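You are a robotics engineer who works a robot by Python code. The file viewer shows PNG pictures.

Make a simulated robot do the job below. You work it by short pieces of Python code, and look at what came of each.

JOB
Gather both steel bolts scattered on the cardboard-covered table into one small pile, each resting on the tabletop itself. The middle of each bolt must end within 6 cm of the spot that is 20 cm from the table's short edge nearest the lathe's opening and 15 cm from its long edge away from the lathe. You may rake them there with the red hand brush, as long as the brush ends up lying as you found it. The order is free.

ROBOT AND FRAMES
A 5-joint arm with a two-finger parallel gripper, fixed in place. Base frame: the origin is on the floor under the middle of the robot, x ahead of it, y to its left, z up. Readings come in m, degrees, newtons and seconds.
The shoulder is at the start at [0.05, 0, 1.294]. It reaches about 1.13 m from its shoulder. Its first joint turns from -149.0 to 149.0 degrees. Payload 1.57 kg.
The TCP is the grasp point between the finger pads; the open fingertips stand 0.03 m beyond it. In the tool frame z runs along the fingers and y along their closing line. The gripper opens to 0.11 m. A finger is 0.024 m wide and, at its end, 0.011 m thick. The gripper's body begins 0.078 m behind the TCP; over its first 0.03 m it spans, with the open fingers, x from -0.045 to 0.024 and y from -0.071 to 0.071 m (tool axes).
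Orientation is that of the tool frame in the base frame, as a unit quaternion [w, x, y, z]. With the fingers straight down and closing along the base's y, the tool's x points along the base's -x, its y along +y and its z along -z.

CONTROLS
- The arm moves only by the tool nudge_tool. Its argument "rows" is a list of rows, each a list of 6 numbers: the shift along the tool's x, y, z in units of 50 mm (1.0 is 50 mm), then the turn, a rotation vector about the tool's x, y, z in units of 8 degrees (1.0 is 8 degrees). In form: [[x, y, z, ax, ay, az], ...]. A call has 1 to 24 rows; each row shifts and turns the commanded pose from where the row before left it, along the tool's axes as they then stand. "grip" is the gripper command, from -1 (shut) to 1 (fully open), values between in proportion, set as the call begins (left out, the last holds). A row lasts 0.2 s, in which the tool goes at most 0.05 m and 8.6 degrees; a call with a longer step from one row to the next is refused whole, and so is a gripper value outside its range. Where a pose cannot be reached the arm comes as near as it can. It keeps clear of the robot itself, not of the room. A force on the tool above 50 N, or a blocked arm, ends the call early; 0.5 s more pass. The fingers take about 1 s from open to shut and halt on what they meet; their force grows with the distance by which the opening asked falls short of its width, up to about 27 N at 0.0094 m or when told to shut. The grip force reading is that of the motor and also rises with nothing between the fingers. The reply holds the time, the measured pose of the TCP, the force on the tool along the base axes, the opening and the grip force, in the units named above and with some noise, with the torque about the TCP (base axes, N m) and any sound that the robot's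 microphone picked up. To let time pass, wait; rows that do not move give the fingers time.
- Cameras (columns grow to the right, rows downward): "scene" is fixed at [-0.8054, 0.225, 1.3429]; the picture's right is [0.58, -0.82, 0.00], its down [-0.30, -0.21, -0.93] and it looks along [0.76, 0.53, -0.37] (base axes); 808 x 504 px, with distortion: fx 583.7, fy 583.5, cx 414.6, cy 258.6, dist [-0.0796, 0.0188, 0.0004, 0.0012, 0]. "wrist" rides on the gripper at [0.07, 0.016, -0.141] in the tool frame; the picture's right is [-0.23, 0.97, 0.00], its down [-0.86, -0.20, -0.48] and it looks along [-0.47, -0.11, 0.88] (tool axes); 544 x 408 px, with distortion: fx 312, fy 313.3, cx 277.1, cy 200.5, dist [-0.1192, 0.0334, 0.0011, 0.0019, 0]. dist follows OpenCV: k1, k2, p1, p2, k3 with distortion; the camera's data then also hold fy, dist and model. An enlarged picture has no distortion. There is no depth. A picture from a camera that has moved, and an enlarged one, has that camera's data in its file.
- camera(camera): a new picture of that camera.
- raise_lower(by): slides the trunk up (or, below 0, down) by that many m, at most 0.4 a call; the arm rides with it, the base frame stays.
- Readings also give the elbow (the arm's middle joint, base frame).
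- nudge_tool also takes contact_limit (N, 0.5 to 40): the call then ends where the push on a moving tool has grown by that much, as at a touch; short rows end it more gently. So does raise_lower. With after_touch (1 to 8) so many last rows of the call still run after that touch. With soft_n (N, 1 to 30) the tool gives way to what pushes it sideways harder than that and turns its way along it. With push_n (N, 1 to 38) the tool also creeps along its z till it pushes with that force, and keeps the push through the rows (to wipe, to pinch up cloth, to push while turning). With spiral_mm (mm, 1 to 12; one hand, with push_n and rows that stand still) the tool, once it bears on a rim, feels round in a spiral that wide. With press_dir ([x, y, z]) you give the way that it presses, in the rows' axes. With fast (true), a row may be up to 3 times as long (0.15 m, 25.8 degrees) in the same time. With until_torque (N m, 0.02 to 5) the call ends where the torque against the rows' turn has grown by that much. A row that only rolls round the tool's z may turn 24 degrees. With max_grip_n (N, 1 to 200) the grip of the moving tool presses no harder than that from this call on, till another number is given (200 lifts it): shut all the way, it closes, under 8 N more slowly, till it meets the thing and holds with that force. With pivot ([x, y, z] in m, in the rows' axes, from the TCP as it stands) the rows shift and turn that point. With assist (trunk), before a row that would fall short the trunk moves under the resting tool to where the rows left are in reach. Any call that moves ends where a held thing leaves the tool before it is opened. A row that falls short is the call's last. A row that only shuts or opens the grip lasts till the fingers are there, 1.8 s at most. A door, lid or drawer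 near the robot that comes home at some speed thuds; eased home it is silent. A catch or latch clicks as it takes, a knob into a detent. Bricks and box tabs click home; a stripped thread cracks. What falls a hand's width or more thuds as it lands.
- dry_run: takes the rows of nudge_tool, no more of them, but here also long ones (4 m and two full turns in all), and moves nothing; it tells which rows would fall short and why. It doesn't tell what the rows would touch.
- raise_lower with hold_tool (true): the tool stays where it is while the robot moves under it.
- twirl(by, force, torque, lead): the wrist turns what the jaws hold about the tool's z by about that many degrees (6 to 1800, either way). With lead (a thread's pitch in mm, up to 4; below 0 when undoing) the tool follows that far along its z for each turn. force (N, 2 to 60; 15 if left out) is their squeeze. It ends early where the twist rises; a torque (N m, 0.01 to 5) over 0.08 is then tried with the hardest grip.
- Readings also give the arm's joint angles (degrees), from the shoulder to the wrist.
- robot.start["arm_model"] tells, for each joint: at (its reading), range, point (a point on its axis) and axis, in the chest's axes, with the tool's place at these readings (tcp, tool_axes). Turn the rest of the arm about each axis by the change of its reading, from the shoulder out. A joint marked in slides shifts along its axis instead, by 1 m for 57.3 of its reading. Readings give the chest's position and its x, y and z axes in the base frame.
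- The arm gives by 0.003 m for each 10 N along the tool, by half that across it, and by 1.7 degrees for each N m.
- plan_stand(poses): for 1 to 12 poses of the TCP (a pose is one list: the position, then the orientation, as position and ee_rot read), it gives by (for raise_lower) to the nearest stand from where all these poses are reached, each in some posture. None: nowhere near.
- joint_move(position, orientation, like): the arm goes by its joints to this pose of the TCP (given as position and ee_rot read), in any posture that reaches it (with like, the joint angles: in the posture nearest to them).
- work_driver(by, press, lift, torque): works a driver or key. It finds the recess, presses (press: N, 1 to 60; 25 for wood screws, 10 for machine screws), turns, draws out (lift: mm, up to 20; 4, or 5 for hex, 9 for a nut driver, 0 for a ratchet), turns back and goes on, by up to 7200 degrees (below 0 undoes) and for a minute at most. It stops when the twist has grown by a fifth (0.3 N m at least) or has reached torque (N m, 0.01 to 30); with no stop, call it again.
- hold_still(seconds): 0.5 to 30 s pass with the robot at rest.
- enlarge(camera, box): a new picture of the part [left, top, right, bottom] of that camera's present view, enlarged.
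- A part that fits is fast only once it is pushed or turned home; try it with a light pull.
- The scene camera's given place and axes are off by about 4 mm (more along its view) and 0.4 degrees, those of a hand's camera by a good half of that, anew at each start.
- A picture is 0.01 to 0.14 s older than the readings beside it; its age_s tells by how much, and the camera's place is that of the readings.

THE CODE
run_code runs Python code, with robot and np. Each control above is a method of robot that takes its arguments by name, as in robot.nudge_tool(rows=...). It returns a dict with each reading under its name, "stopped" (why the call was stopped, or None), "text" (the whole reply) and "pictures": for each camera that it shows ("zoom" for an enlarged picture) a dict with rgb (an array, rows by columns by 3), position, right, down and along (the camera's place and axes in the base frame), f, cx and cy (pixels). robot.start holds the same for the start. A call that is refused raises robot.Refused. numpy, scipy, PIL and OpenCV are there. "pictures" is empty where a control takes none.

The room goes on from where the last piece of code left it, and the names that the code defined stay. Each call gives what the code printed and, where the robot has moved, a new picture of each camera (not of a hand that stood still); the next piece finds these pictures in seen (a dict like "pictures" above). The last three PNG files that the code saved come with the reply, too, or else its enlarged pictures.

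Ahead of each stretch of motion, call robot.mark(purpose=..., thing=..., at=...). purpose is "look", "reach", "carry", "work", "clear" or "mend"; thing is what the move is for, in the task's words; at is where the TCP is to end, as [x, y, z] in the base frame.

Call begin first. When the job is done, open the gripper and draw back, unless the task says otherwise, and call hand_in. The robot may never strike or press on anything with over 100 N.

Request:
begin()

```text
The code runs in /workdir/runs/start0.
time: 0.0
position: [0.5514, 0.3991, 1.0552]
ee_rot: [0.0, 0.0, 1.0, 0.001]
ft_force: [-0.1, 0.5, -0.8]
ft_torque: [-0.02, -0.04, 0.01]
opening: 0.1101
finger_force: 0.1
joint angles: [-38.5, 0.0, 0.0, 6.9, 0.0, -90.0, 38.5]
elbow: [0.4751, 0.3379, 1.2933]
trunk travel left (down, up): [-0.789, 0.181]
chest position: [-0.0015, 0.0002, 1.294]
chest axes: [[1.0, 0.0, 0.0001], [0.0, 1.0, 0.0], [-0.0001, 0.0, 1.0]]
at 0 s; pictures: scene, wrist
```

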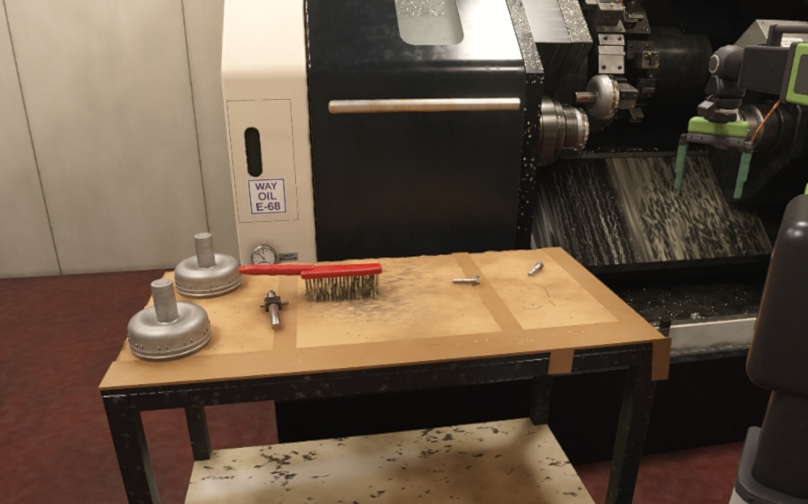

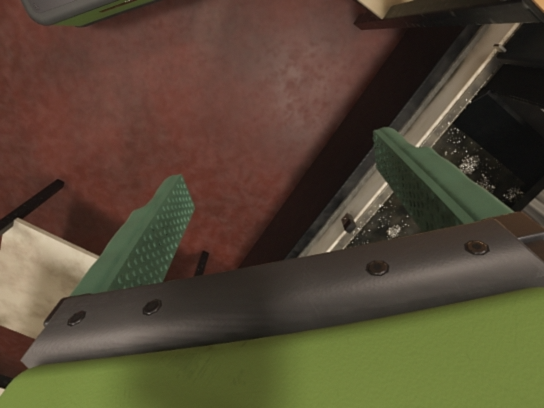

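```python
s=robot.start
print({k:v for k,v in s.items() if k not in('pictures',)})
for c,p in s['pictures'].items():
    print(c,{k:v for k,v in p.items() if k!='rgb'})
from PIL import Image
zs=[]
for i,b in enumerate([[420,230,690,398],[80,210,400,410],[440,245,560,320]]):
    r=robot.enlarge(camera='scene',box=b)
    p=r['pictures']['zoom']; zs.append(p)
    print({k:v for k,v in p.items() if k!='rgb'},p['rgb'].shape)
    Image.fromarray(p['rgb']).save(f'z{i}.png')
```

```text
{'stopped': None, 'text': 'time: 0.0\nposition: [0.5514, 0.3991, 1.0552]\nee_rot: [0.0, 0.0, 1.0, 0.001]\nft_force: [-0.1, 0.5, -0.8]\nft_torque: [-0.02, -0.04, 0.01]\nopening: 0.1101\nfinger_force: 0.1\njoint angles: [-38.5, 0.0, 0.0, 6.9, 0.0, -90.0, 38.5]\nelbow: [0.4751, 0.3379, 1.2933]\ntrunk travel left (down, up): [-0.789, 0.181]\nchest position: [-0.0015, 0.0002, 1.294]\nchest axes: [[1.0, 0.0, 0.0001], [0.0, 1.0, 0.0], [-0.0001, 0.0, 1.0]]', 'time': 0.0, 'position': [0.5514, 0.3991, 1.0552], 'ee_rot': [0.0, 0.0, 1.0, 0.001], 'ft_force': [-0.1, 0.5, -0.8], 'ft_torque': [-0.02, -0.04, 0.01], 'opening': 0.1101, 'finger_force': 0.1, 'joint angles': [-38.5, 0.0, 0.0, 6.9, 0.0, -90.0, 38.5], 'elbow': [0.4751, 0.3379, 1.2933], 'trunk travel left (down, up)': [-0.789, 0.181], 'chest position': [-0.0015, 0.0002, 1.294], 'chest axes': [[1.0, 0.0, 0.0001], [0.0, 1.0, 0.0], [-0.0001, 0.0, 1.0]], 'arm_model': {'at': [-38.52, 0.0, 0.0, 6.91, 0.0, -90.0, 38.51], 'range': [[-147.0, 147.0], [0.0, 0.0], [0.0, 0.0], [0.0, 22.0], [-164.0, 164.0], [-115.0, 115.0], [-172.0, 172.0]], 'point': [[0.0501, -0.0001, -0.1099], [0.0502, -0.0001, 0.0001], [0.3631, 0.249, 0.0001], [0.4731, 0.3366, 0.0001], [0.4731, 0.3366, 0.0001], [0.5514, 0.3989, 0.0001], [0.5513, 0.3989, -0.0649]], 'axis': [[-0.0001, 0.0, -1.0], [0.0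, 0.0, 0.0], [0.0, 0.0, 0.0], [0.7824, 0.6228, -0.0001], [0.7824, 0.6228, -0.0001], [0.6227, -0.7824, 0.0], [-0.0001, 0.0, -1.0]], 'slides': [False, False, False, True, False, False, False], 'tcp': [0.5513, 0.3988, -0.2379], 'tool_axes': [[-1.0, 0.0, 0.0001], [0.0, 1.0, 0.0], [-0.0001, 0.0, -1.0]]}}
scene {'position': array([-0.8054,  0.225 ,  1.3429]), 'right': array([ 0.5754, -0.8179,  0.    ]), 'down': array([-0.3014, -0.2121, -0.9296]), 'along': array([ 0.7603,  0.5349, -0.3685]), 'f': 583.7, 'cx': 414.6, 'cy': 258.6, 'fy': 583.5, 'dist': array([-0.0796,  0.0188,  0.0004,  0.0012,  0.    ]), 'model': 'radial', 'age_s': 0.039}
wrist {'position': array([0.4808, 0.416 , 1.197 ]), 'right': array([ 2.271e-01,  9.738e-01, -2.000e-04]), 'down': array([ 0.8553, -0.1993,  0.4784]), 'along': array([ 0.4658, -0.1088, -0.8781]), 'f': 312.0, 'cx': 277.1, 'cy': 200.5, 'fy': 313.3, 'dist': array([-0.1192,  0.0334,  0.0011,  0.0019,  0.    ]), 'model': 'radial', 'age_s': 0.038}
{'position': array([-0.8054,  0.225 ,  1.3429]), 'right': array([ 0.5754, -0.8179,  0.    ]), 'down': array([-0.3014, -0.2121, -0.9296]), 'along': array([ 0.7603,  0.5349, -0.3685]), 'f': 1711.8, 'cx': -15.8, 'cy': 87.4, 'age_s': 0.039} (507, 808, 3)
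{'position': array([-0.8054,  0.225 ,  1.3429]), 'right': array([ 0.5754, -0.8179,  0.    ]), 'down': array([-0.3014, -0.2121, -0.9296]), 'along': array([ 0.7603,  0.5349, -0.3685]), 'f': 1424.1, 'cx': 843.5, 'cy': 123.6, 'age_s': 0.039} (507, 808, 3)
{'position': array([-0.8054,  0.225 ,  1.3429]), 'right': array([ 0.5754, -0.8179,  0.    ]), 'down': array([-0.3014, -0.2121, -0.9296]), 'along': array([ 0.7603,  0.5349, -0.3685]), 'f': 3906.6, 'cx': -170.0, 'cy': 92.5, 'age_s': 0.039} (507, 808, 3)
at 0 s; pictures: z0.png, z1.png, z2.png
```

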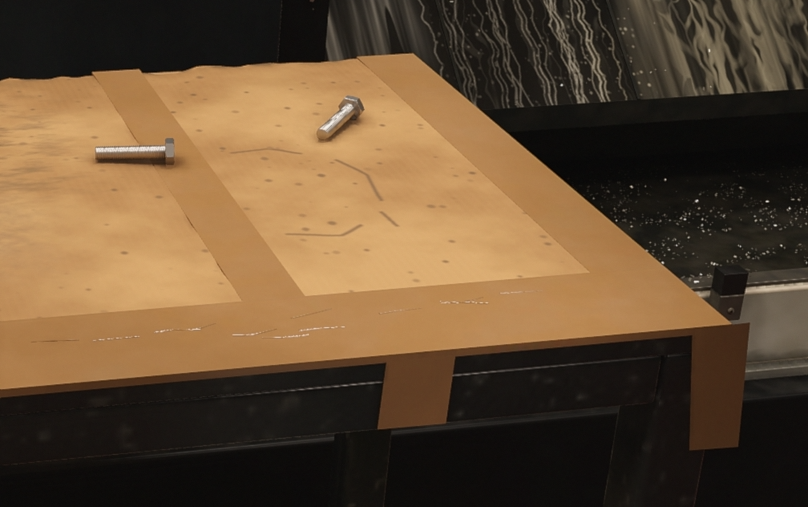

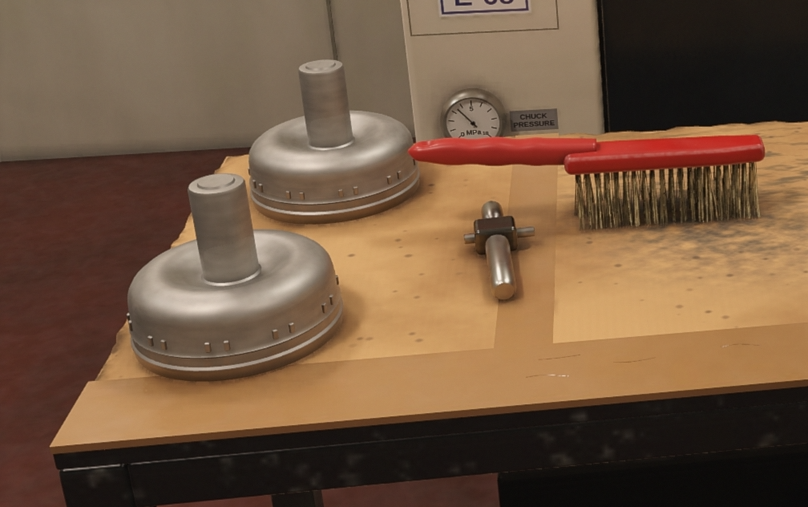

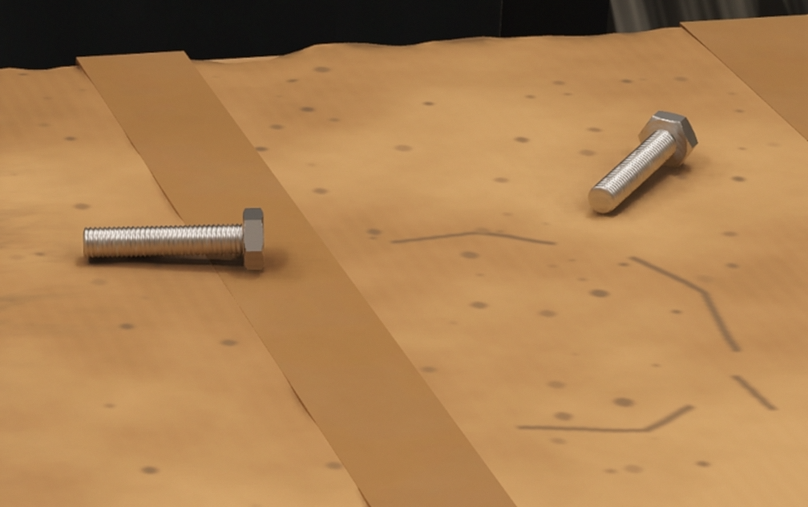

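```python
r=robot.enlarge(camera='wrist',box=[330,0,544,160]); zw=r['pictures']['zoom']
Image.fromarray(zw['rgb']).save('zw.png')
print({k:v for k,v in zw.items() if k!='rgb'},zw['rgb'].shape)
r=robot.enlarge(camera='scene',box=[480,320,774,504]); zl=r['pictures']['zoom']
Image.fromarray(np.clip((zl['rgb']/255.)**0.55*255,0,255).astype('uint8')).save('zl.png')
print({k:v for k,v in zl.items() if k!='rgb'})
r=robot.enlarge(camera='scene',box=[60,320,354,504]); zl2=r['pictures']['zoom']
Image.fromarray(np.clip((zl2['rgb']/255.)**0.55*255,0,255).astype('uint8')).save('zl2.png')
import cv2
def ray(p,u,v):
    if 'dist' in p:
        K=np.array([[p['f'],0,p['cx']],[0,p['fy'],p['cy']],[0,0,1]])
        x,y=cv2.undistortPointsIter(np.array([[[u,v]]],float),K,np.array(p['dist']),None,None,(3,50,1e-9))[0,0]
    else:
        x=(u-p['cx'])/p['f'];y=(v-p['cy'])/p['f']
    d=x*np.array(p['right'])+y*np.array(p['down'])+np.array(p['along'])
    return np.array(p['position']),d/np.linalg.norm(d)
def onz(p,u,v,z):
    o,d=ray(p,u,v); return o+d*(z-o[2])/d[2]
def proj(p,X):
    d=np.array(X)-p['position']; c=np.array([d@p['right'],d@p['down'],d@p['along']])
    if 'dist' in p:
        K=np.array([[p['f'],0,p['cx']],[0,p['fy'],p['cy']],[0,0,1]])
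        return cv2.projectPoints(c[None],np.zeros(3),np.zeros(3),K,np.array(p['dist']))[0][0,0]
    return np.array([p['cx']+p['f']*c[0]/c[2],p['cy']+p['f']*c[1]/c[2]])
def tri(rs):
    A=np.zeros((3,3));b=np.zeros(3)
    for o,d in rs:
        M=np.eye(3)-np.outer(d,d);A+=M;b+=M@o
    X=np.linalg.solve(A,b)
    return X,[np.linalg.norm(np.cross(X-o,d)) for o,d in rs]
np.set_printoptions(precision=4,suppress=True)
for z in (0.7,0.75,0.8,0.85):
    print(z,'nr',onz(zs[0],730,323,z),'fr',onz(zs[0],414,54,z),'nl',onz(zs[1],51,447,z),'fl',onz(zs[1],226,157,z),'b1',onz(zs[2],175,243,z+.008),'b2',onz(zs[2],641,165,z+.008))
```

```text
{'position': array([0.4808, 0.416 , 1.197 ]), 'right': array([ 2.271e-01,  9.738e-01, -2.000e-04]), 'down': array([ 0.8553, -0.1993,  0.4784]), 'along': array([ 0.4658, -0.1088, -0.8781]), 'f': 700.6, 'cx': -119.4, 'cy': 499.7, 'age_s': 0.038} (410, 544, 3)
{'position': array([-0.8054,  0.225 ,  1.3429]), 'right': array([ 0.5754, -0.8179,  0.    ]), 'down': array([-0.3014, -0.2121, -0.9296]), 'along': array([ 0.7603,  0.5349, -0.3685]), 'f': 1526.1, 'cx': -170.0, 'cy': -161.0, 'age_s': 0.039}
0.7 nr [0.4501 0.4184 0.7   ] fr [0.8656 0.8373 0.7   ] nl [-0.3932  1.2697  0.7   ] fl [0.0243 1.6821 0.7   ] b1 [0.4501 0.9387 0.708 ] b2 [0.6334 0.8194 0.708 ]
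0.75 nr [0.3525 0.4034 0.75  ] fr [0.7357 0.7897 0.75  ] nl [-0.4252  1.1885  0.75  ] fl [-0.0402  1.5687  0.75  ] b1 [0.3512 0.8825 0.758 ] b2 [0.5201 0.7726 0.758 ]
0.8 nr [0.2548 0.3883 0.8   ] fr [0.6057 0.742  0.8   ] nl [-0.4573  1.1072  0.8   ] fl [-0.1047  1.4554  0.8   ] b1 [0.2523 0.8263 0.808 ] b2 [0.4067 0.7258 0.808 ]
0.85 nr [0.1572 0.3733 0.85  ] fr [0.4757 0.6944 0.85  ] nl [-0.4893  1.026   0.85  ] fl [-0.1693  1.3421  0.85  ] b1 [0.1535 0.7701 0.858 ] b2 [0.2934 0.679  0.858 ]
at 0 s; pictures: zw.png, zl.png, zl2.png
```

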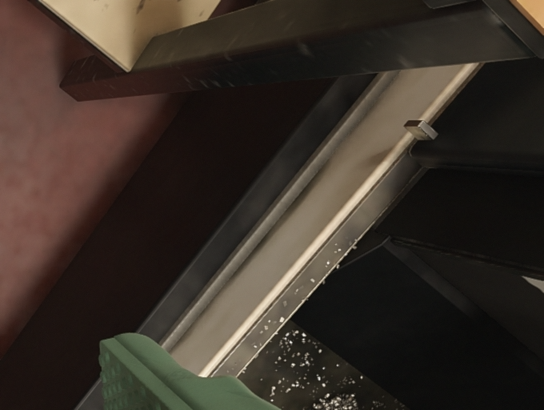

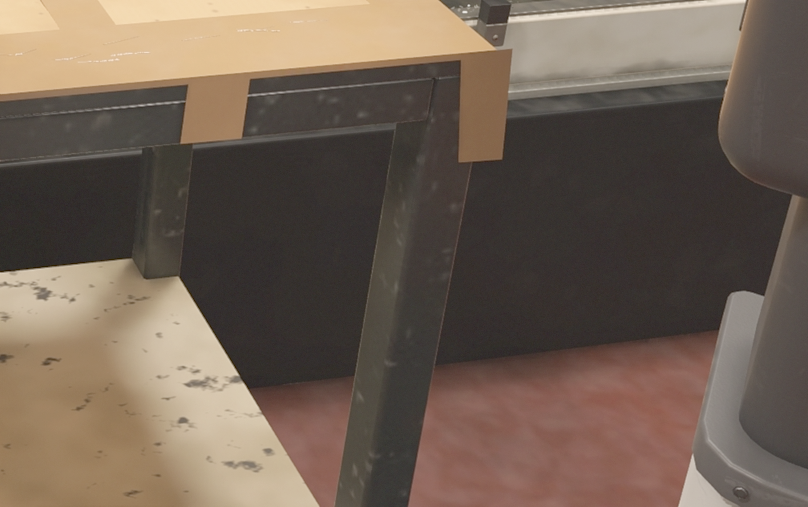

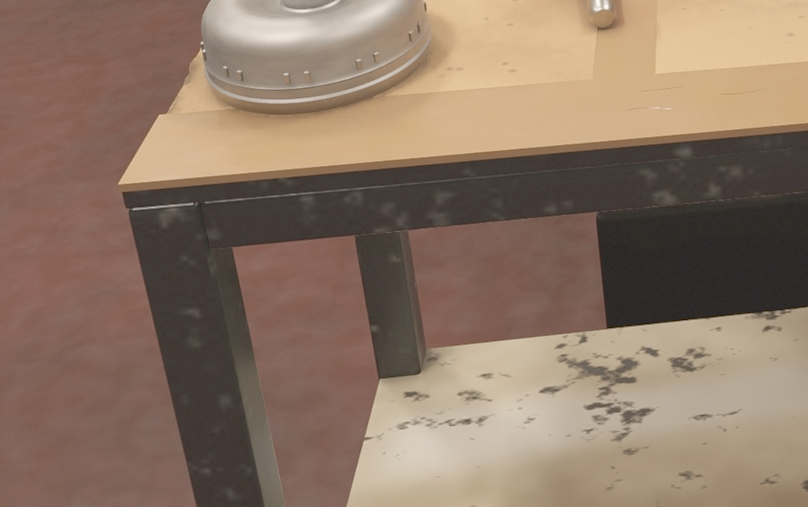

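```python
for uv in [(78,101),(59,85),(77,59)]: print(onz(zw,*uv,0))
for z in (0.75,0.8,0.82,0.85,0.88):
    print(z,onz(zw,512,0,z),onz(zw,543,32,z),'fr',onz(zs[0],414,54,z),'nr',onz(zs[0],730,323,z))
# shelf corner
print(tri([ray(zw,130,71),ray(zl,180,277)]))
print(tri([ray(zw,420,128),ray(zl,494,10)]))
```

```text
[0.5256 0.7063 0.    ]
[0.4987 0.681  0.    ]
[0.4721 0.71   0.    ]
0.75 [0.503  0.7499 0.75  ] [0.5217 0.7687 0.75  ] fr [0.7357 0.7897 0.75  ] nr [0.3525 0.4034 0.75  ]
0.8 [0.5005 0.7126 0.8   ] [0.5171 0.7292 0.8   ] fr [0.6057 0.742  0.8   ] nr [0.2548 0.3883 0.8   ]
0.82 [0.4995 0.6976 0.82  ] [0.5153 0.7135 0.82  ] fr [0.5537 0.723  0.82  ] nr [0.2158 0.3823 0.82  ]
0.85 [0.498  0.6752 0.85  ] [0.5125 0.6898 0.85  ] fr [0.4757 0.6944 0.85  ] nr [0.1572 0.3733 0.85  ]
0.88 [0.4965 0.6528 0.88  ] [0.5098 0.6661 0.88  ] fr [0.3978 0.6659 0.88  ] nr [0.0986 0.3643 0.88  ]
(array([0.4983, 0.6878, 0.3149]), [np.float64(0.0006838957598432518), np.float64(0.0006838957598431482)])
(array([0.5191, 0.5372, 0.7828]), [np.float64(0.12821739007765987), np.float64(0.12821739007765995)])
at 0 s; pictures: none, as the robot has not moved
```

```python
ZT=0.833
nr=onz(zs[0],730,323,ZT);fr=onz(zs[0],414,54,ZT);nl=onz(zs[1],51,447,ZT)
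print(nr,fr,nl,np.linalg.norm(fr-nr),np.linalg.norm(nl-nr))
es=(fr-nr)/np.linalg.norm(fr-nr); el=(nl-nr)/np.linalg.norm(nl-nr); print(es,el,es@el)
spot=nr+0.2*el+0.15*es; print('spot',spot,proj(zs[0],spot))
b1t=onz(zs[2],85,243,ZT+.005);b1h=onz(zs[2],264,239,ZT+.009)
b2t=onz(zs[2],601,199,ZT+.005);b2h=onz(zs[2],675,134,ZT+.009)
for t,h in((b1t,b1h),(b2t,b2h)):
    d=h-t;print(t,h,(t+h)/2,np.linalg.norm(d),np.degrees(np.arctan2(d[1],d[0])))
r=robot.enlarge(camera='scene',box=[620,70,808,210]); zg=r['pictures']['zoom']
Image.fromarray(np.clip((zg['rgb']/255.)**0.7*255,0,255).astype('uint8')).save('zg.png')
P=np.array(s['position'])
for dy in(-.055,.055): print(proj(zg,P+[0,dy,-.03]))
from scipy.spatial.transform import Rotation as Rot
def Rq(q): return Rot.from_quat([q[1],q[2],q[3],q[0]])
def qR(R):
    q=R.as_quat(); return [q[3],q[0],q[1],q[2]]
R0=Rq([0,0,1,0])
def Ryaw(a): return Rot.from_euler('z',a,degrees=True)*R0
def rows_from(p0,Ra,poses):
    rows=[];p=np.array(p0,float);R=Ra
    for q,Rn in poses:
        rows.append(list(map(float,np.r_[R.inv().apply(np.array(q)-p)/0.05,np.degrees((R.inv()*Rn).as_rotvec())/8])))
        p=np.array(q);R=Rn
    return rows
for tgt,yaw in(([0.332,0.695,1.055],18),([0.332,0.695,0.95],18),([0.332,0.695,0.866],18),([0.187,0.789,0.866],125),([0.187,0.789,0.866],-55)):
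    print(robot.dry_run(rows=rows_from(P,Rq(s['ee_rot']),[(tgt,Ryaw(yaw))]))['text'])
```

```text
[0.1904 0.3784 0.833 ] [0.5199 0.7106 0.833 ] [-0.4784  1.0536  0.833 ] 0.46792512780218126 0.9503884764494731
[0.7042 0.71   0.    ] [-0.7037  0.7105  0.    ] 0.00878400635900907
spot [0.1553 0.627  0.833 ] [322.5024 237.2219]
[0.1765 0.8161 0.838 ] [0.2041 0.7665 0.842 ] [0.1903 0.7913 0.84  ] 0.05689580710864391 -60.85213188307401
[0.3043 0.6964 0.838 ] [0.3616 0.6959 0.842 ] [0.333  0.6962 0.84  ] 0.057421556049756434 -0.45609628705338007
[474.8423 445.5016]
[280.7684 419.3509]
every row is in reach
would fall short: row 1 (row 1: the arm can't take that pose from this posture; short by 0.379 m and 18.0 degrees; no clear posture reaches the last pose from here; with assist the robot looks for a place from which the rows are in reach)
would fall short: row 1 (row 1: the arm can't take that pose from this posture; short by 0.411 m and 18.0 degrees; no clear posture reaches the last pose from here; with assist the robot looks for a place from which the rows are in reach)
would fall short: row 1 (row 1: the arm can't take that pose from this posture; short by 0.562 m and 124.0 degrees; no clear posture reaches the last pose from here; with assist the robot looks for a place from which the rows are in reach)
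would fall short: row 1 (row 1: the arm can't take that pose from this posture; short by 0.562 m and 54.0 degrees; no clear posture reaches the last pose from here; with assist the robot looks for a place from which the rows are in reach)
at 0 s; pictures: scene, wrist, zg.png
```

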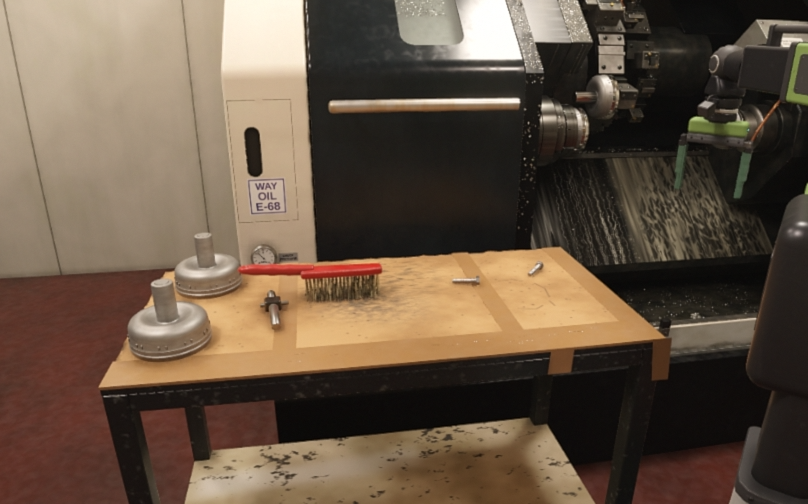

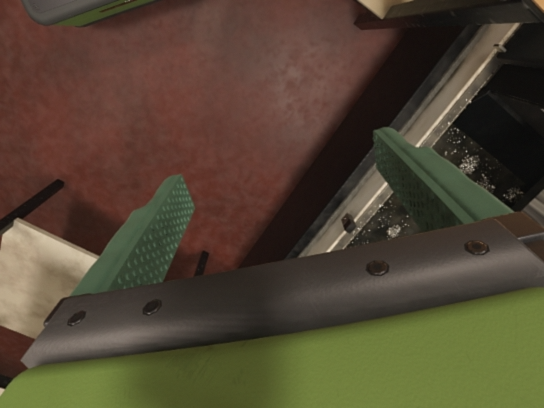

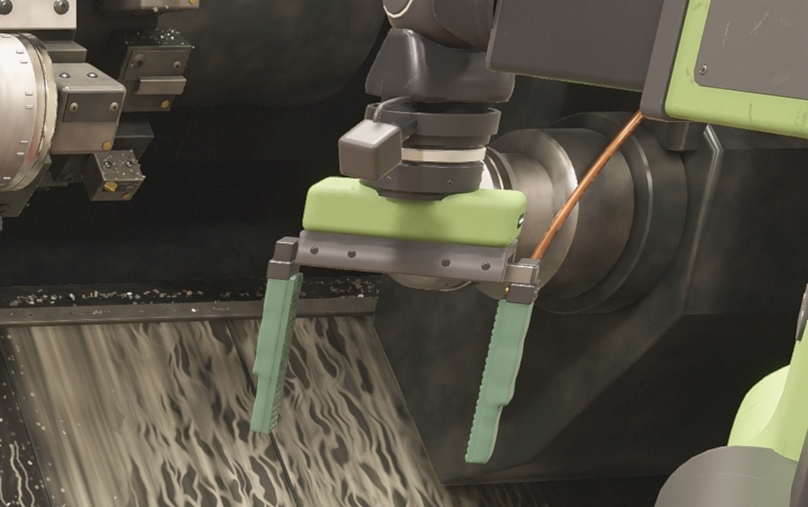

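```python
def tab(X): return np.array([(X-nr)@el,(X-nr)@es,X[2]])
for uv in[(440,363),(715,331),(260,387)]: print('lathe base',tab(onz(zl,*uv,0)))
for uv in[(185,97),(5,350)]: print('lathe base w',tab(onz(zw,*uv,0)))
# sill: intersect planes from both cameras
def line2(p1,a,b,p2,c,d):
    o1,d1=ray(p1,*a);_,d2=ray(p1,*b);n=np.cross(d1,d2)
    out=[]
    for uv in(c,d):
        o,dd=ray(p2,*uv);out.append(tab(o+dd*((o1-o)@n)/(dd@n)))
    return out
print('sill',line2(zw,(470,66),(205,372),zl,(515,22),(735,6)))
sc=s['pictures']['scene']
for dep in(.5,.55,.6,.65):
    o,d=ray(sc,519,104); t=(dep-(o-nr)@es)/(d@es); print('handle end',tab(o+t*d))
print(tab(P),tab((b2t+b2h)/2),tab((b1t+b1h)/2))
for dz in(.005,.01,.02,.03,.05,.08):
    print(dz,robot.dry_run(rows=[[0,0,dz/.05,0,0,0]])['text'])
print(robot.plan_stand(poses=[[0.333,0.696,0.866]+qR(Ryaw(0)),[0.19,0.791,0.866]+qR(Ryaw(-61)),[0.155,0.627,0.866]+qR(Ryaw(-30))]))
```

```text
lathe base [-0.4394  0.5967  0.    ]
lathe base [-0.8292  0.5895  0.    ]
lathe base [-0.1937  0.5961  0.    ]
lathe base w [0.0854 0.6005 0.    ]
lathe base w [-0.363   0.6017  0.    ]
sill [array([-0.5072,  0.6661,  0.4493]), array([-0.817 ,  0.6724,  0.4392])]
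handle end [0.1253 0.5    1.1823]
handle end [0.1075 0.55   1.1761]
handle end [0.0897 0.6    1.17  ]
handle end [0.0719 0.65   1.1639]
[-0.2394  0.2689  1.0552] [0.1254 0.326  0.84  ] [0.2934 0.2931 0.84  ]
0.005 would fall short: row 1 (row 1: the arm can't take that pose from this posture; short by 0.005 m and 0.0 degrees; no clear posture reaches the last pose from here; with assist the robot looks for a place from which the rows are in reach)
0.01 would fall short: row 1 (row 1: the arm can't take that pose from this posture; short by 0.01 m and 0.0 degrees; no clear posture reaches the last pose from here; with assist the robot looks for a place from which the rows are in reach)
0.02 would fall short: row 1 (row 1: the arm can't take that pose from this posture; short by 0.02 m and 0.0 degrees; no clear posture reaches the last pose from here; with assist the robot looks for a place from which the rows are in reach)
0.03 would fall short: row 1 (row 1: the arm can't take that pose from this posture; short by 0.029 m and 0.0 degrees; no clear posture reaches the last pose from here; with assist the robot looks for a place from which the rows are in reach)
0.05 would fall short: row 1 (row 1: the arm can't take that pose from this posture; short by 0.049 m and 0.0 degrees; the last pose is in reach with the trunk moved by -0.05 m; with assist the robot looks for a place from which the rows are in reach)
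0.08 would fall short: row 1 (row 1: the arm can't take that pose from this posture; short by 0.079 m and 0.0 degrees; no clear posture reaches the last pose from here; with assist the robot looks for a place from which the rows are in reach)
{'stopped': None, 'text': 'by: None', 'by': None, 'pictures': {}}
at 0 s; pictures: scene, wrist
```

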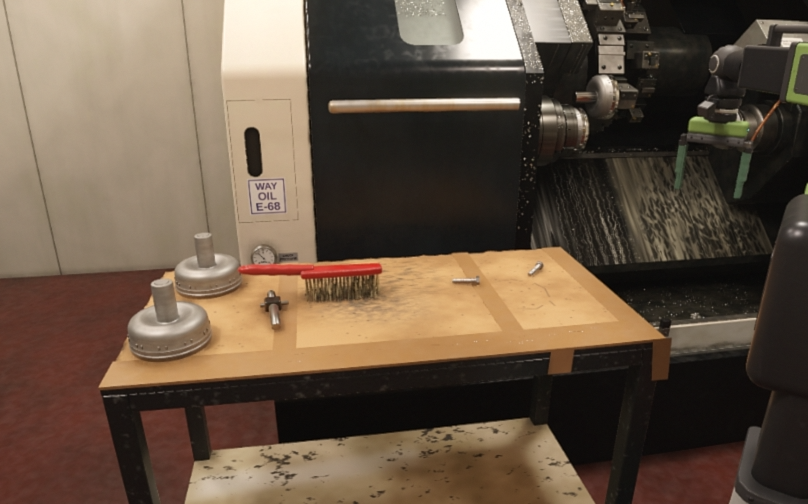

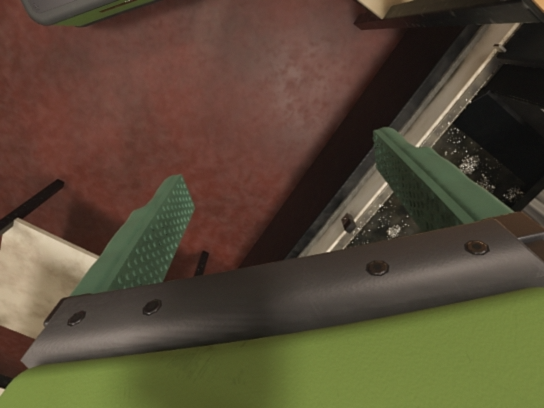

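```python
last=s
def yaw_of(r):
    x=Rq(r['ee_rot']).apply([-1,0,0]); return np.degrees(np.arctan2(x[1],x[0]))
def G(w): return 2*w/0.11-1
def show(r):
    print({k:r[k] for k in('time','position','ee_rot','ft_force','opening','finger_force','joint angles','stopped')},'yaw',round(yaw_of(r),2))
def plan_xy(xy,yaw,n=None):
    p0=np.array(last['position']);y0=yaw_of(last)
    p1=np.array([xy[0],xy[1],p0[2]])
    if n is None: n=int(max(2,np.ceil(1.5*np.linalg.norm(p1-p0)/0.038),np.ceil(1.5*abs(yaw-y0)/7)))
    t=np.arange(1,n+1)/n; u=t*t*(3-2*t)
    return rows_from(p0,Ryaw(y0),[(p0+(p1-p0)*a,Ryaw(y0+(yaw-y0)*a)) for a in u])
def go_xy(xy,yaw,n=None,**kw):
    global last
    rows=plan_xy(xy,yaw,n)
    t=robot.dry_run(rows=rows)['text']
    assert 'every row' in t,t
    last=robot.nudge_tool(rows=rows,**kw);show(last);return last
def go_z(z,**kw):
    global last
    last=robot.raise_lower(by=float(z-last['position'][2]),**kw);show(last);return last
robot.mark(purpose='reach',thing='steel bolt',at=[0.333,0.696,0.93])
go_xy([0.333,0.696],0,grip=G(0.042))
assert not last['stopped']
go_z(0.93)
```

```text
{'time': 1.1, 'position': [0.5358, 0.4209, 1.0553], 'ee_rot': [0.001, 0.0, 1.0, 0.0], 'ft_force': [0.1, -0.3, -0.1], 'opening': 0.042, 'finger_force': 0.1, 'joint angles': [-41.0, 0.0, 0.0, 7.0, -0.1, -90.0, 41.0], 'stopped': None} yaw 0.0
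{'time': 3.0, 'position': [0.5357, 0.4205, 0.9314], 'ee_rot': [0.0, 0.0, 1.0, 0.001], 'ft_force': [-0.1, 0.1, -0.2], 'opening': 0.042, 'finger_force': 0.0, 'joint angles': [-41.0, 0.0, 0.0, 7.0, 0.0, -90.0, 41.0], 'stopped': None} yaw 0.0
at 3 s; pictures: scene, wrist
```

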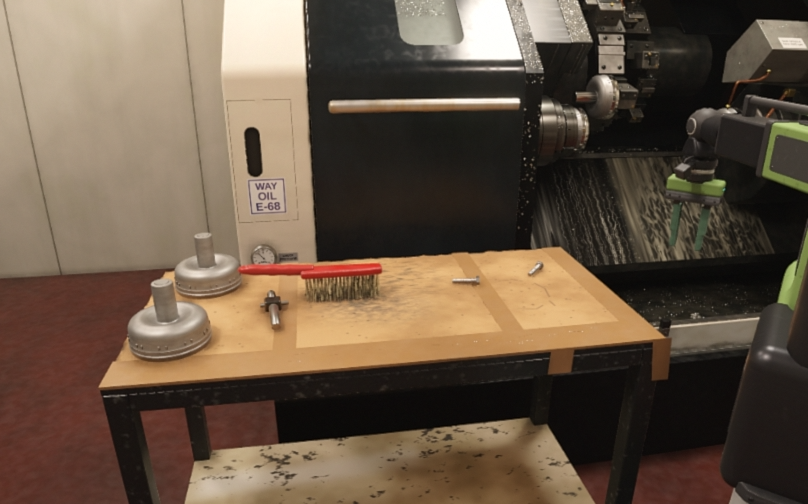

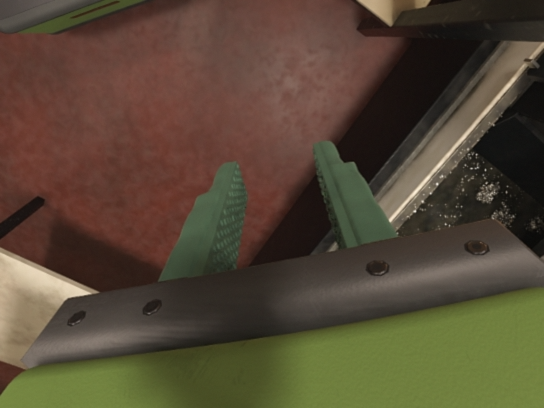

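```python
print(last['text'])
rows=plan_xy([0.333,0.696],0);print(np.array(rows));print(robot.dry_run(rows=rows))
_l=last;last=s;print(np.array(plan_xy([0.333,0.696],0)));last=_l
```

```text
time: 3.0
position: [0.5357, 0.4205, 0.9314]
ee_rot: [0.0, 0.0, 1.0, 0.001]
ft_force: [-0.1, 0.1, -0.2]
ft_torque: [-0.02, 0.03, 0.04]
opening: 0.042
finger_force: 0.0
joint angles: [-41.0, 0.0, 0.0, 7.0, 0.0, -90.0, 41.0]
elbow: [0.4591, 0.3568, 1.1693]
trunk travel left (down, up): [-0.664, 0.306]
chest position: [0.0002, -0.0003, 1.168]
chest axes: [[1.0, 0.0, 0.0001], [0.0, 1.0, -0.0001], [-0.0001, 0.0001, 1.0]]
[[0.0591 0.0803 0.     0.     0.     0.    ]
 [0.1655 0.2249 0.     0.     0.     0.    ]
 [0.2541 0.3454 0.     0.     0.     0.    ]
 [0.325  0.4418 0.     0.     0.     0.    ]
 [0.3782 0.5141 0.     0.     0.     0.    ]
 [0.4137 0.5622 0.     0.     0.     0.    ]
 [0.4314 0.5863 0.     0.     0.     0.    ]
 [0.4314 0.5863 0.     0.     0.     0.    ]
 [0.4137 0.5622 0.     0.     0.     0.    ]
 [0.3782 0.5141 0.     0.     0.     0.    ]
 [0.325  0.4418 0.     0.     0.     0.    ]
 [0.2541 0.3454 0.     0.     0.     0.    ]
 [0.1655 0.2249 0.     0.     0.     0.    ]
 [0.0591 0.0803 0.     0.     0.     0.    ]]
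{'stopped': None, 'text': 'every row is in reach', 'every row is in reach': '', 'pictures': {}}
[[0.0557 0.0757 0.     0.     0.     0.    ]
 [0.1566 0.2129 0.     0.     0.     0.    ]
 [0.242  0.329  0.     0.     0.     0.    ]
 [0.3119 0.424  0.     0.     0.     0.    ]
 [0.3663 0.4979 0.     0.     0.     0.    ]
 [0.4051 0.5507 0.     0.     0.     0.    ]
 [0.4284 0.5824 0.     0.     0.     0.    ]
 [0.4362 0.5929 0.     0.     0.     0.    ]
 [0.4284 0.5824 0.     0.     0.     0.    ]
 [0.4051 0.5507 0.     0.     0.     0.    ]
 [0.3663 0.4979 0.     0.     0.     0.    ]
 [0.3119 0.424  0.     0.     0.     0.    ]
 [0.242  0.329  0.     0.     0.     0.    ]
 [0.1566 0.2129 0.     0.     0.     0.    ]
 [0.0557 0.0757 0.     0.     0.     0.    ]]
at 3 s; pictures: scene, wrist
```

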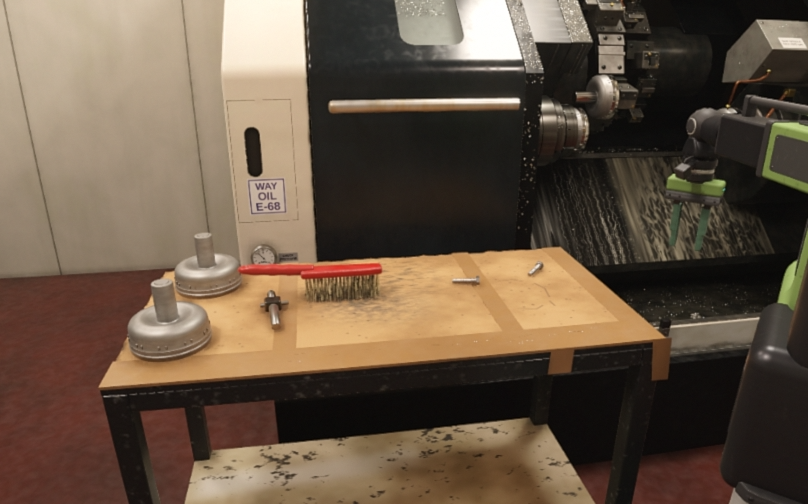

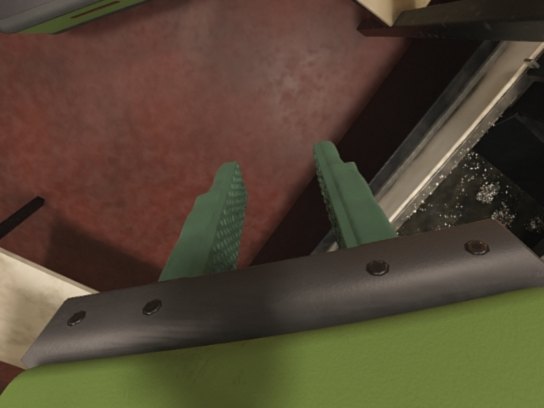

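```python
log=[]
def show(r):
    log.append(r)
    print(' | '.join(l for l in r['text'].split('\n') if not l.startswith(('elbow','chest','trunk travel'))),'| stopped',r['stopped'],'| yaw',round(yaw_of(r),2))
robot.mark(purpose='reach',thing='steel bolt',at=[0.333,0.696,0.931])
go_xy([0.333,0.696],0)
```

```text
time: 4.8 | position: [0.4705, 0.5107, 0.9319] | ee_rot: [0.001, 0.0, 1.0, 0.0] | ft_force: [-0.5, 0.2, 0.1] | ft_torque: [0.0, -0.01, 0.03] | opening: 0.042 | finger_force: 0.0 | joint angles: [-50.6, 0.0, 0.0, 8.2, -0.1, -90.0, 50.6] | out of reach, approached as far as the arm can: row 6 (row 6: the arm can't take that pose from this posture; short by 0.024 m and 0.0 degrees) | joints allow a turn about the tool's z of: [120.0, -220.0] | stopped None | yaw 0.0
at 5 s; pictures: scene, wrist
```

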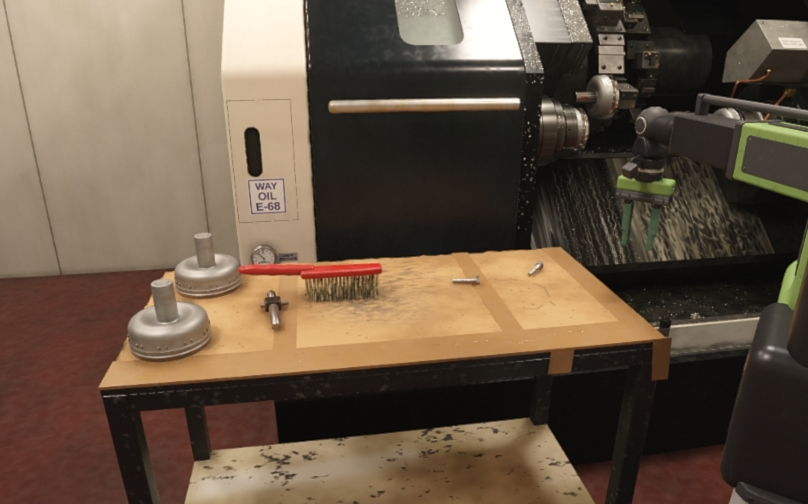

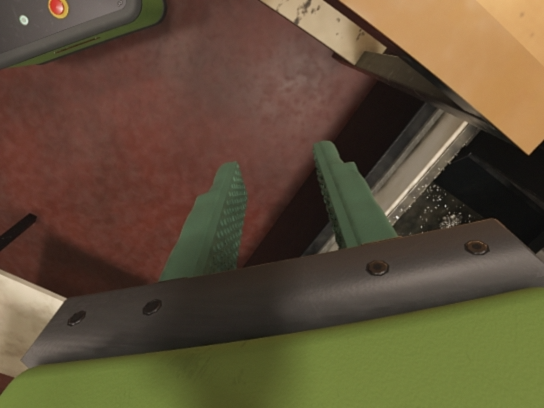

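```python
w1=seen['wrist']
X,e=tri([ray(w1,531,154),ray(zs[0],414,54)]);print(X,e)
assert X[2]<0.86
def like(xy,yaw):
    d=np.array(xy[:2])-[0.05,0];az=np.degrees(np.arctan2(d[1],d[0]))
    return [float(-az),0,0,float(6.91+(np.linalg.norm(d)-0.6406)*57.3),0,-90,float(az-yaw)]
def jm(xy,yaw):
    global last
    last=robot.joint_move(position=[float(xy[0]),float(xy[1]),last['position'][2]],orientation=list(map(float,qR(Ryaw(yaw)))),like=like(xy,yaw));show(last);return last
robot.mark(purpose='reach',thing='steel bolt',at=[0.333,0.696,0.931])
jm([0.333,0.696],0)
```

```text
[0.533  0.7185 0.8302] [np.float64(0.003758452608729337), np.float64(0.003758452608729438)]
time: 6.3 | position: [0.3329, 0.6982, 0.9309] | ee_rot: [0.001, 0.0, 1.0, 0.0] | ft_force: [0.2, 0.0, -0.4] | ft_torque: [0.03, -0.01, -0.01] | opening: 0.042 | finger_force: 0.1 | joint angles: [-67.9, 0.0, 0.0, 13.3, -0.1, -90.1, 67.9] | stopped None | yaw 0.0
at 6 s; pictures: scene, wrist
```

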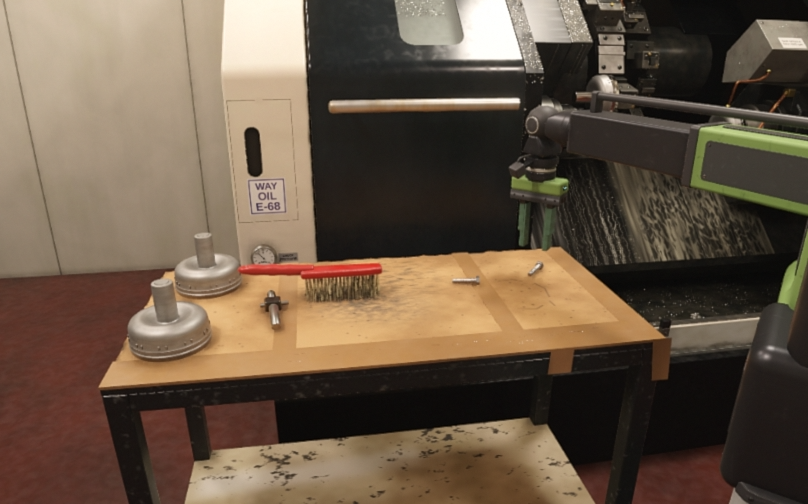

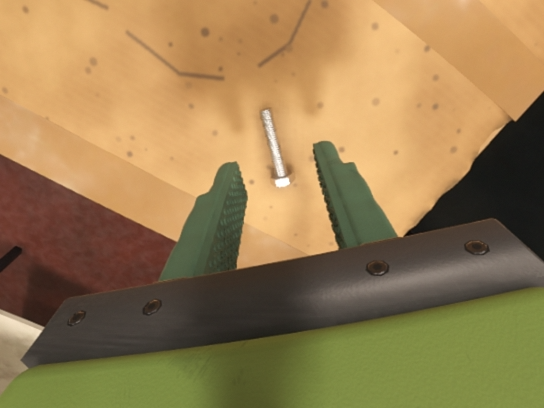

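```python
w2=seen['wrist']
r=robot.enlarge(camera='wrist',box=[200,90,360,210]); zw2=r['pictures']['zoom']
Image.fromarray(zw2['rgb']).save('a.png')
print(r['text'])
r=robot.enlarge(camera='scene',box=[470,215,610,303]); zs2=r['pictures']['zoom']
Image.fromarray(zs2['rgb']).save('b.png')
for n,a,b in(('tip',(265.5,109),(601,199)),('head',(283,186),(675,134)),('mark',(223,78),(631,258)),('mark',(179,73),(705,292)),('mark',(127,32),(738,351)),('mark',(259,66),(555,243)),('dot',(205,32),(599,293)),('dot',(274,19),(470,255))):
    print(n,tri([ray(w2,*a),ray(zs[2],*b)]))
print('tape corner',tri([ray(w2,515,120),ray(zs[2],681,23)]))
print(onz(w1,531,154,.83),onz(w2,0,155,.83),onz(w2,176,238,.83),onz(w1,350,0,.83))
Pn=np.array(last['position'])
for dy in(-.021,.021):
    for dx in(-.012,.012): print(proj(zs2,Pn+[dx,dy,-.03]),proj(zw2,Pn+[dx,dy,-.03]))
```

```text
3.32 times; it has an f, cx and cy of its own
tip (array([0.3081, 0.6955, 0.8372]), [np.float64(0.002373052684614718), np.float64(0.0023730526846146996)])
head (array([0.3709, 0.6957, 0.84  ]), [np.float64(0.003890823285996281), np.float64(0.0038908232859963645)])
mark (array([0.2792, 0.6708, 0.833 ]), [np.float64(0.002962297122987548), np.float64(0.002962297122987607)])
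mark (array([0.2676, 0.6405, 0.8336]), [np.float64(0.0030350002382451735), np.float64(0.003035000238245236)])
mark (array([0.2314, 0.6142, 0.8345]), [np.float64(0.0031228395515351458), np.float64(0.0031228395515352342)])
mark (array([0.278 , 0.6976, 0.8315]), [np.float64(0.002041256983557106), np.float64(0.002041256983557185)])
dot (array([0.2464, 0.6673, 0.8337]), [np.float64(0.0025224374413268), np.float64(0.002522437441326796)])
dot (array([0.2505, 0.7149, 0.8326]), [np.float64(0.0015534020462116718), np.float64(0.0015534020462116432)])
tape corner (array([0.3106, 0.7335, 0.9354]), [np.float64(0.06541918577688624), np.float64(0.06541918577688632)])
[0.5341 0.7234 0.83  ] [0.2891 0.4517 0.83  ] [0.4086 0.5789 0.83  ] [0.389  0.5806 0.83  ]
[418.5038 186.3144] [137.9104 237.296 ]
[443.9721 168.4074] [174.4145 355.2233]
[316.5179 164.334 ] [373.4399 184.9445]
[342.9762 147.0442] [396.8395 308.8989]
at 6 s; pictures: a.png, b.png
```

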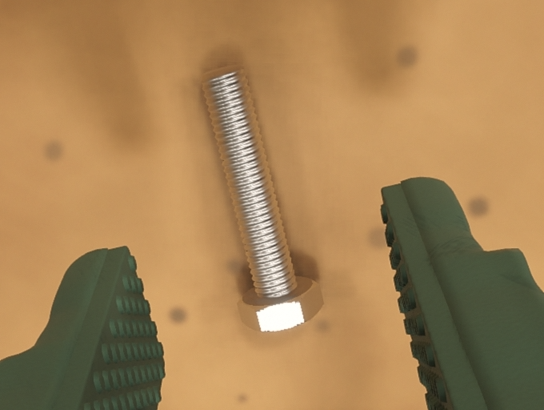

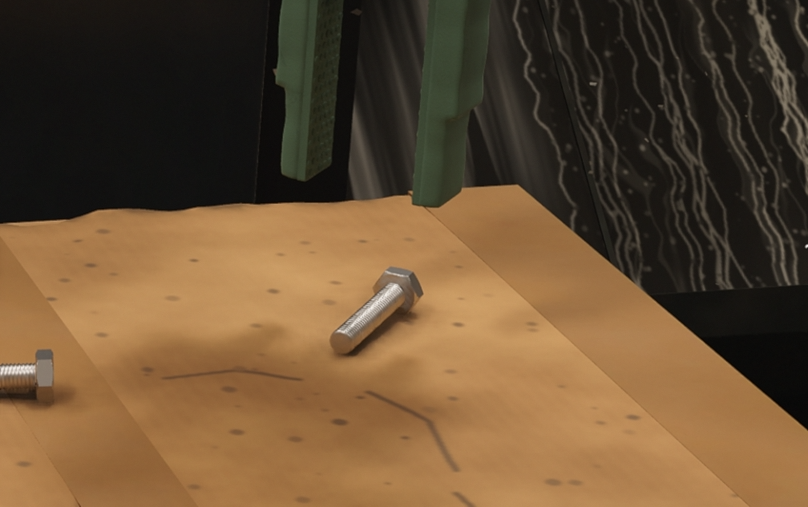

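```python
obs=[(zs2,(412,203),Pn+[-.012,-.022,-.03]),(zs2,(304,181),Pn+[-.012,.022,-.03]),(zs2,(331,165),Pn+[.012,.022,-.03]),(zg,(465,461),P+[-.012,-.056,-.03]),(zg,(270,433),P+[-.012,.056,-.03])]
A=[ray(p,*uv)[1] for p,uv,X in obs];B=[(X-sc['position'])/np.linalg.norm(X-sc['position']) for p,uv,X in obs]
Rc,rs=Rot.align_vectors(B,A);print(np.degrees(Rc.as_rotvec()),rs)
def C(p):
    q=dict(p)
    for k in('right','down','along'): q[k]=Rc.apply(p[k])
    return q
for n,a,b in(('mark',(223,78),(631,258)),('mark',(179,73),(705,292)),('mark',(127,32),(738,351)),('mark',(259,66),(555,243)),('dot',(205,32),(599,293)),('dot',(274,19),(470,255))):
    print(n,tri([ray(w2,*a),ray(C(zs[2]),*b)]))
print('tip',tri([ray(zw2,224,76),ray(C(zs[2]),601,199)]))
print('headtop',tri([ray(zw2,280,316),ray(C(zs2),401,271)]))
print('corner',tri([ray(w1,531,154),ray(C(zs[0]),414,54)]))
print('corner ww',tri([ray(w1,531,154),ray(C(zs2),517,185)]))
for z in(.833,.839):
    t=onz(zw2,224,76,z+.005);h=onz(zw2,281,309,z+.0085);d=h-t
    print(t,h,(t+h)/2,np.linalg.norm(d),np.degrees(np.arctan2(d[1],d[0])))
    print('edge w2',[onz(w2,*uv,z)@[1,-1,0] for uv in((0,155),(176,238))],'w1',[onz(w1,*uv,z)@[1,-1,0] for uv in((531,154),(335,0))])
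```

```text
[ 0.1196 -0.2703 -0.1384] 0.001171192618695685
mark (array([0.2797, 0.6702, 0.8396]), [np.float64(0.000887936770681963), np.float64(0.000887936770681718)])
mark (array([0.2685, 0.6403, 0.8396]), [np.float64(0.0007686750797347902), np.float64(0.0007686750797348937)])
mark (array([0.233 , 0.6143, 0.8399]), [np.float64(0.0008832977326004066), np.float64(0.0008832977326002414)])
mark (array([0.2783, 0.6966, 0.8386]), [np.float64(0.00027228763251388704), np.float64(0.0002722876325138827)])
dot (array([0.2476, 0.6668, 0.8399]), [np.float64(0.0006425552378759904), np.float64(0.0006425552378761577)])
dot (array([0.2513, 0.7137, 0.8397]), [np.float64(0.0001842573293536922), np.float64(0.00018425732935364617)])
tip (array([0.3088, 0.6944, 0.8441]), [np.float64(0.0007011310615957212), np.float64(0.0007011310615957471)])
headtop (array([0.3621, 0.6944, 0.8561]), [np.float64(0.0003885961140871054), np.float64(0.00038859611408708695)])
corner (array([0.5279, 0.7121, 0.8401]), [np.float64(0.00248851756810992), np.float64(0.0024885175681101184)])
corner ww (array([0.5282, 0.7131, 0.8398]), [np.float64(0.0018872897994833668), np.float64(0.001887289799483547)])
[0.3104 0.6932 0.838 ] [0.3674 0.6934 0.8415] [0.3389 0.6933 0.8397] 0.05708855649792689 0.15416872606043971
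edge w2 [np.float64(-0.16623127330439497), np.float64(-0.17380132623012423)] w1 [np.float64(-0.18852673819369992), np.float64(-0.18292157056463887)]
[0.3091 0.6938 0.844 ] [0.3646 0.6939 0.8475] [0.3369 0.6938 0.8458] 0.0555912218295475 0.1625106855422771
edge w2 [np.float64(-0.1734039116670094), np.float64(-0.18078415967190958)] w1 [np.float64(-0.18699660685578845), np.float64(-0.18153197832315193)]
at 6 s; pictures: none, as the robot has not moved
```

```python
ZT=0.8395
robot.mark(purpose='reach',thing='steel bolt',at=[0.333,0.696,0.871])
go_z(0.871,contact_limit=4)
r=robot.enlarge(camera='scene',box=[470,215,610,303]); zs3=r['pictures']['zoom']
Image.fromarray(zs3['rgb']).save('b.png')
r=robot.enlarge(camera='wrist',box=[190,80,370,215]); zw3=r['pictures']['zoom']
Image.fromarray(zw3['rgb']).save('a.png')
z0c,z1c,z2c=map(C,zs)
nr=onz(z0c,730,323,ZT);fr=onz(z0c,414,54,ZT);nl=onz(z1c,51,447,ZT)
print(nr,fr,nl,np.linalg.norm(fr-nr),np.linalg.norm(nl-nr))
es=(fr-nr)/np.linalg.norm(fr-nr); el=(nl-nr)/np.linalg.norm(nl-nr); print(es,el,es@el)
spot=nr+0.2*el+0.15*es; print('spot',spot)
b1t=onz(z2c,85,243,ZT+.005);b1h=onz(z2c,264,239,ZT+.0085)
d=b1h-b1t;print(b1t,b1h,(b1t+b1h)/2,np.linalg.norm(d),np.degrees(np.arctan2(d[1],d[0])))
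```

```text
time: 10.6 | position: [0.3321, 0.6954, 0.8704] | ee_rot: [0.0, 0.0, 1.0, 0.001] | ft_force: [0.8, 0.0, 0.1] | ft_torque: [-0.01, 0.02, -0.01] | opening: 0.042 | finger_force: 0.0 | joint angles: [-67.9, 0.0, 0.0, 13.2, 0.0, -90.0, 67.8] | stopped None | yaw 0.0
[0.1902 0.3766 0.8395] [0.5255 0.7092 0.8395] [-0.4762  1.0486  0.8395] 0.47227121757503293 0.9463853500952324
[0.71   0.7042 0.    ] [-0.7041  0.7101  0.    ] 0.0001659990612708723
spot [0.1559 0.6243 0.8395]
[0.179  0.814  0.8445] [0.2075 0.765  0.848 ] [0.1933 0.7895 0.8462] 0.05682218893319356 -59.78938478072842
at 11 s; pictures: scene, wrist, b.png, a.png
```

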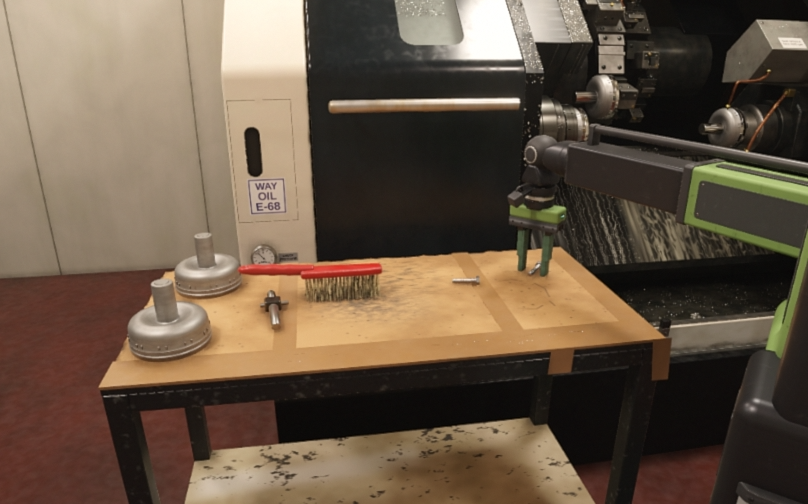

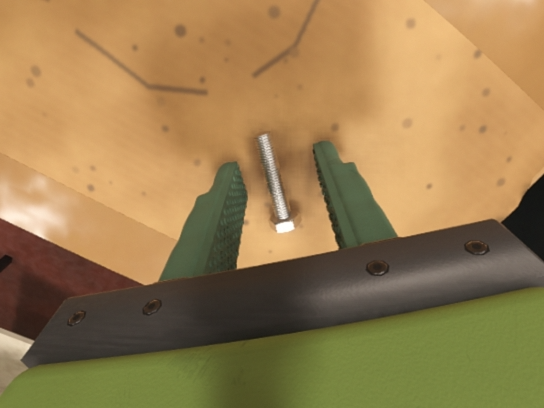

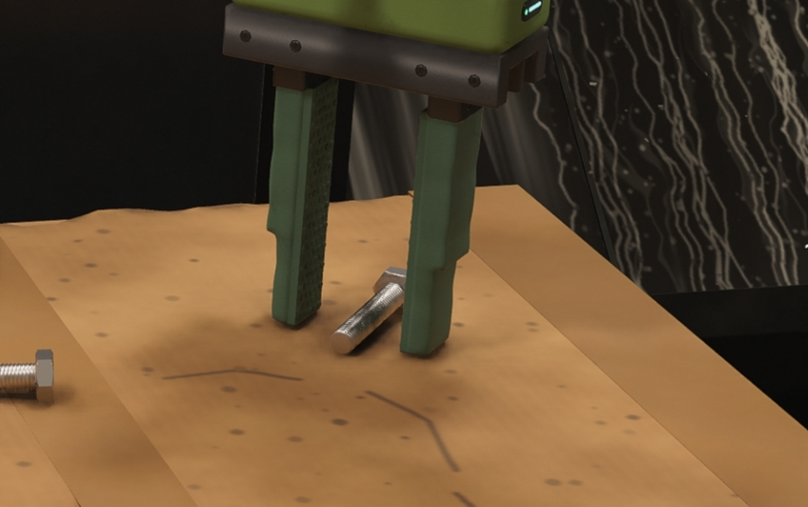

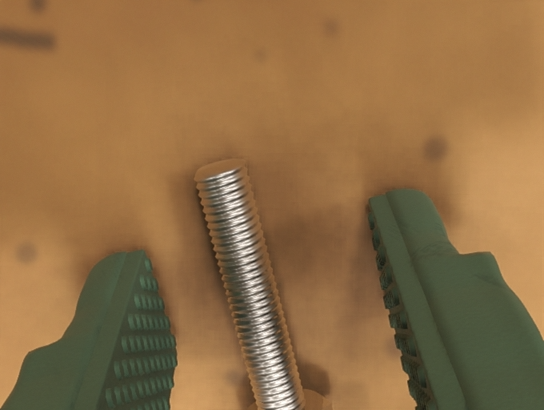

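```python
zg1=last['position'][2]
robot.mark(purpose='reach',thing='steel bolt',at=last['position'])
last=robot.nudge_tool(rows=[[0,0,0,0,0,0]],grip=-1);show(last)
assert 0.005<last['opening']<0.013
zg1=last['position'][2]
robot.mark(purpose='carry',thing='steel bolt',at=[0.332,0.695,0.91])
go_z(0.91)
r=robot.enlarge(camera='scene',box=[470,215,610,303]); zs4=r['pictures']['zoom']
Image.fromarray(zs4['rgb']).save('b.png')
```

```text
time: 11.4 | position: [0.3321, 0.6954, 0.8704] | ee_rot: [0.001, 0.0, 1.0, 0.001] | ft_force: [-0.4, 0.1, 0.2] | mean force: [-0.08, -0.06, -0.05] | ft_torque: [-0.01, 0.0, 0.01] | opening: 0.0084 | finger_force: 27.1 | joint angles: [-67.9, 0.0, 0.0, 13.3, -0.1, -90.0, 67.8] | joints allow a turn about the tool's z of: [100.0, -240.0] | stopped None | yaw -0.0
time: 12.5 | position: [0.3327, 0.6965, 0.911] | ee_rot: [0.0, 0.0, 1.0, 0.001] | ft_force: [0.5, 0.1, -0.4] | ft_torque: [0.01, 0.0, 0.02] | opening: 0.0084 | finger_force: 27.1 | joint angles: [-67.9, 0.0, 0.0, 13.3, 0.0, -90.0, 67.9] | stopped None | yaw 0.0
at 12 s; pictures: scene, wrist, b.png
```

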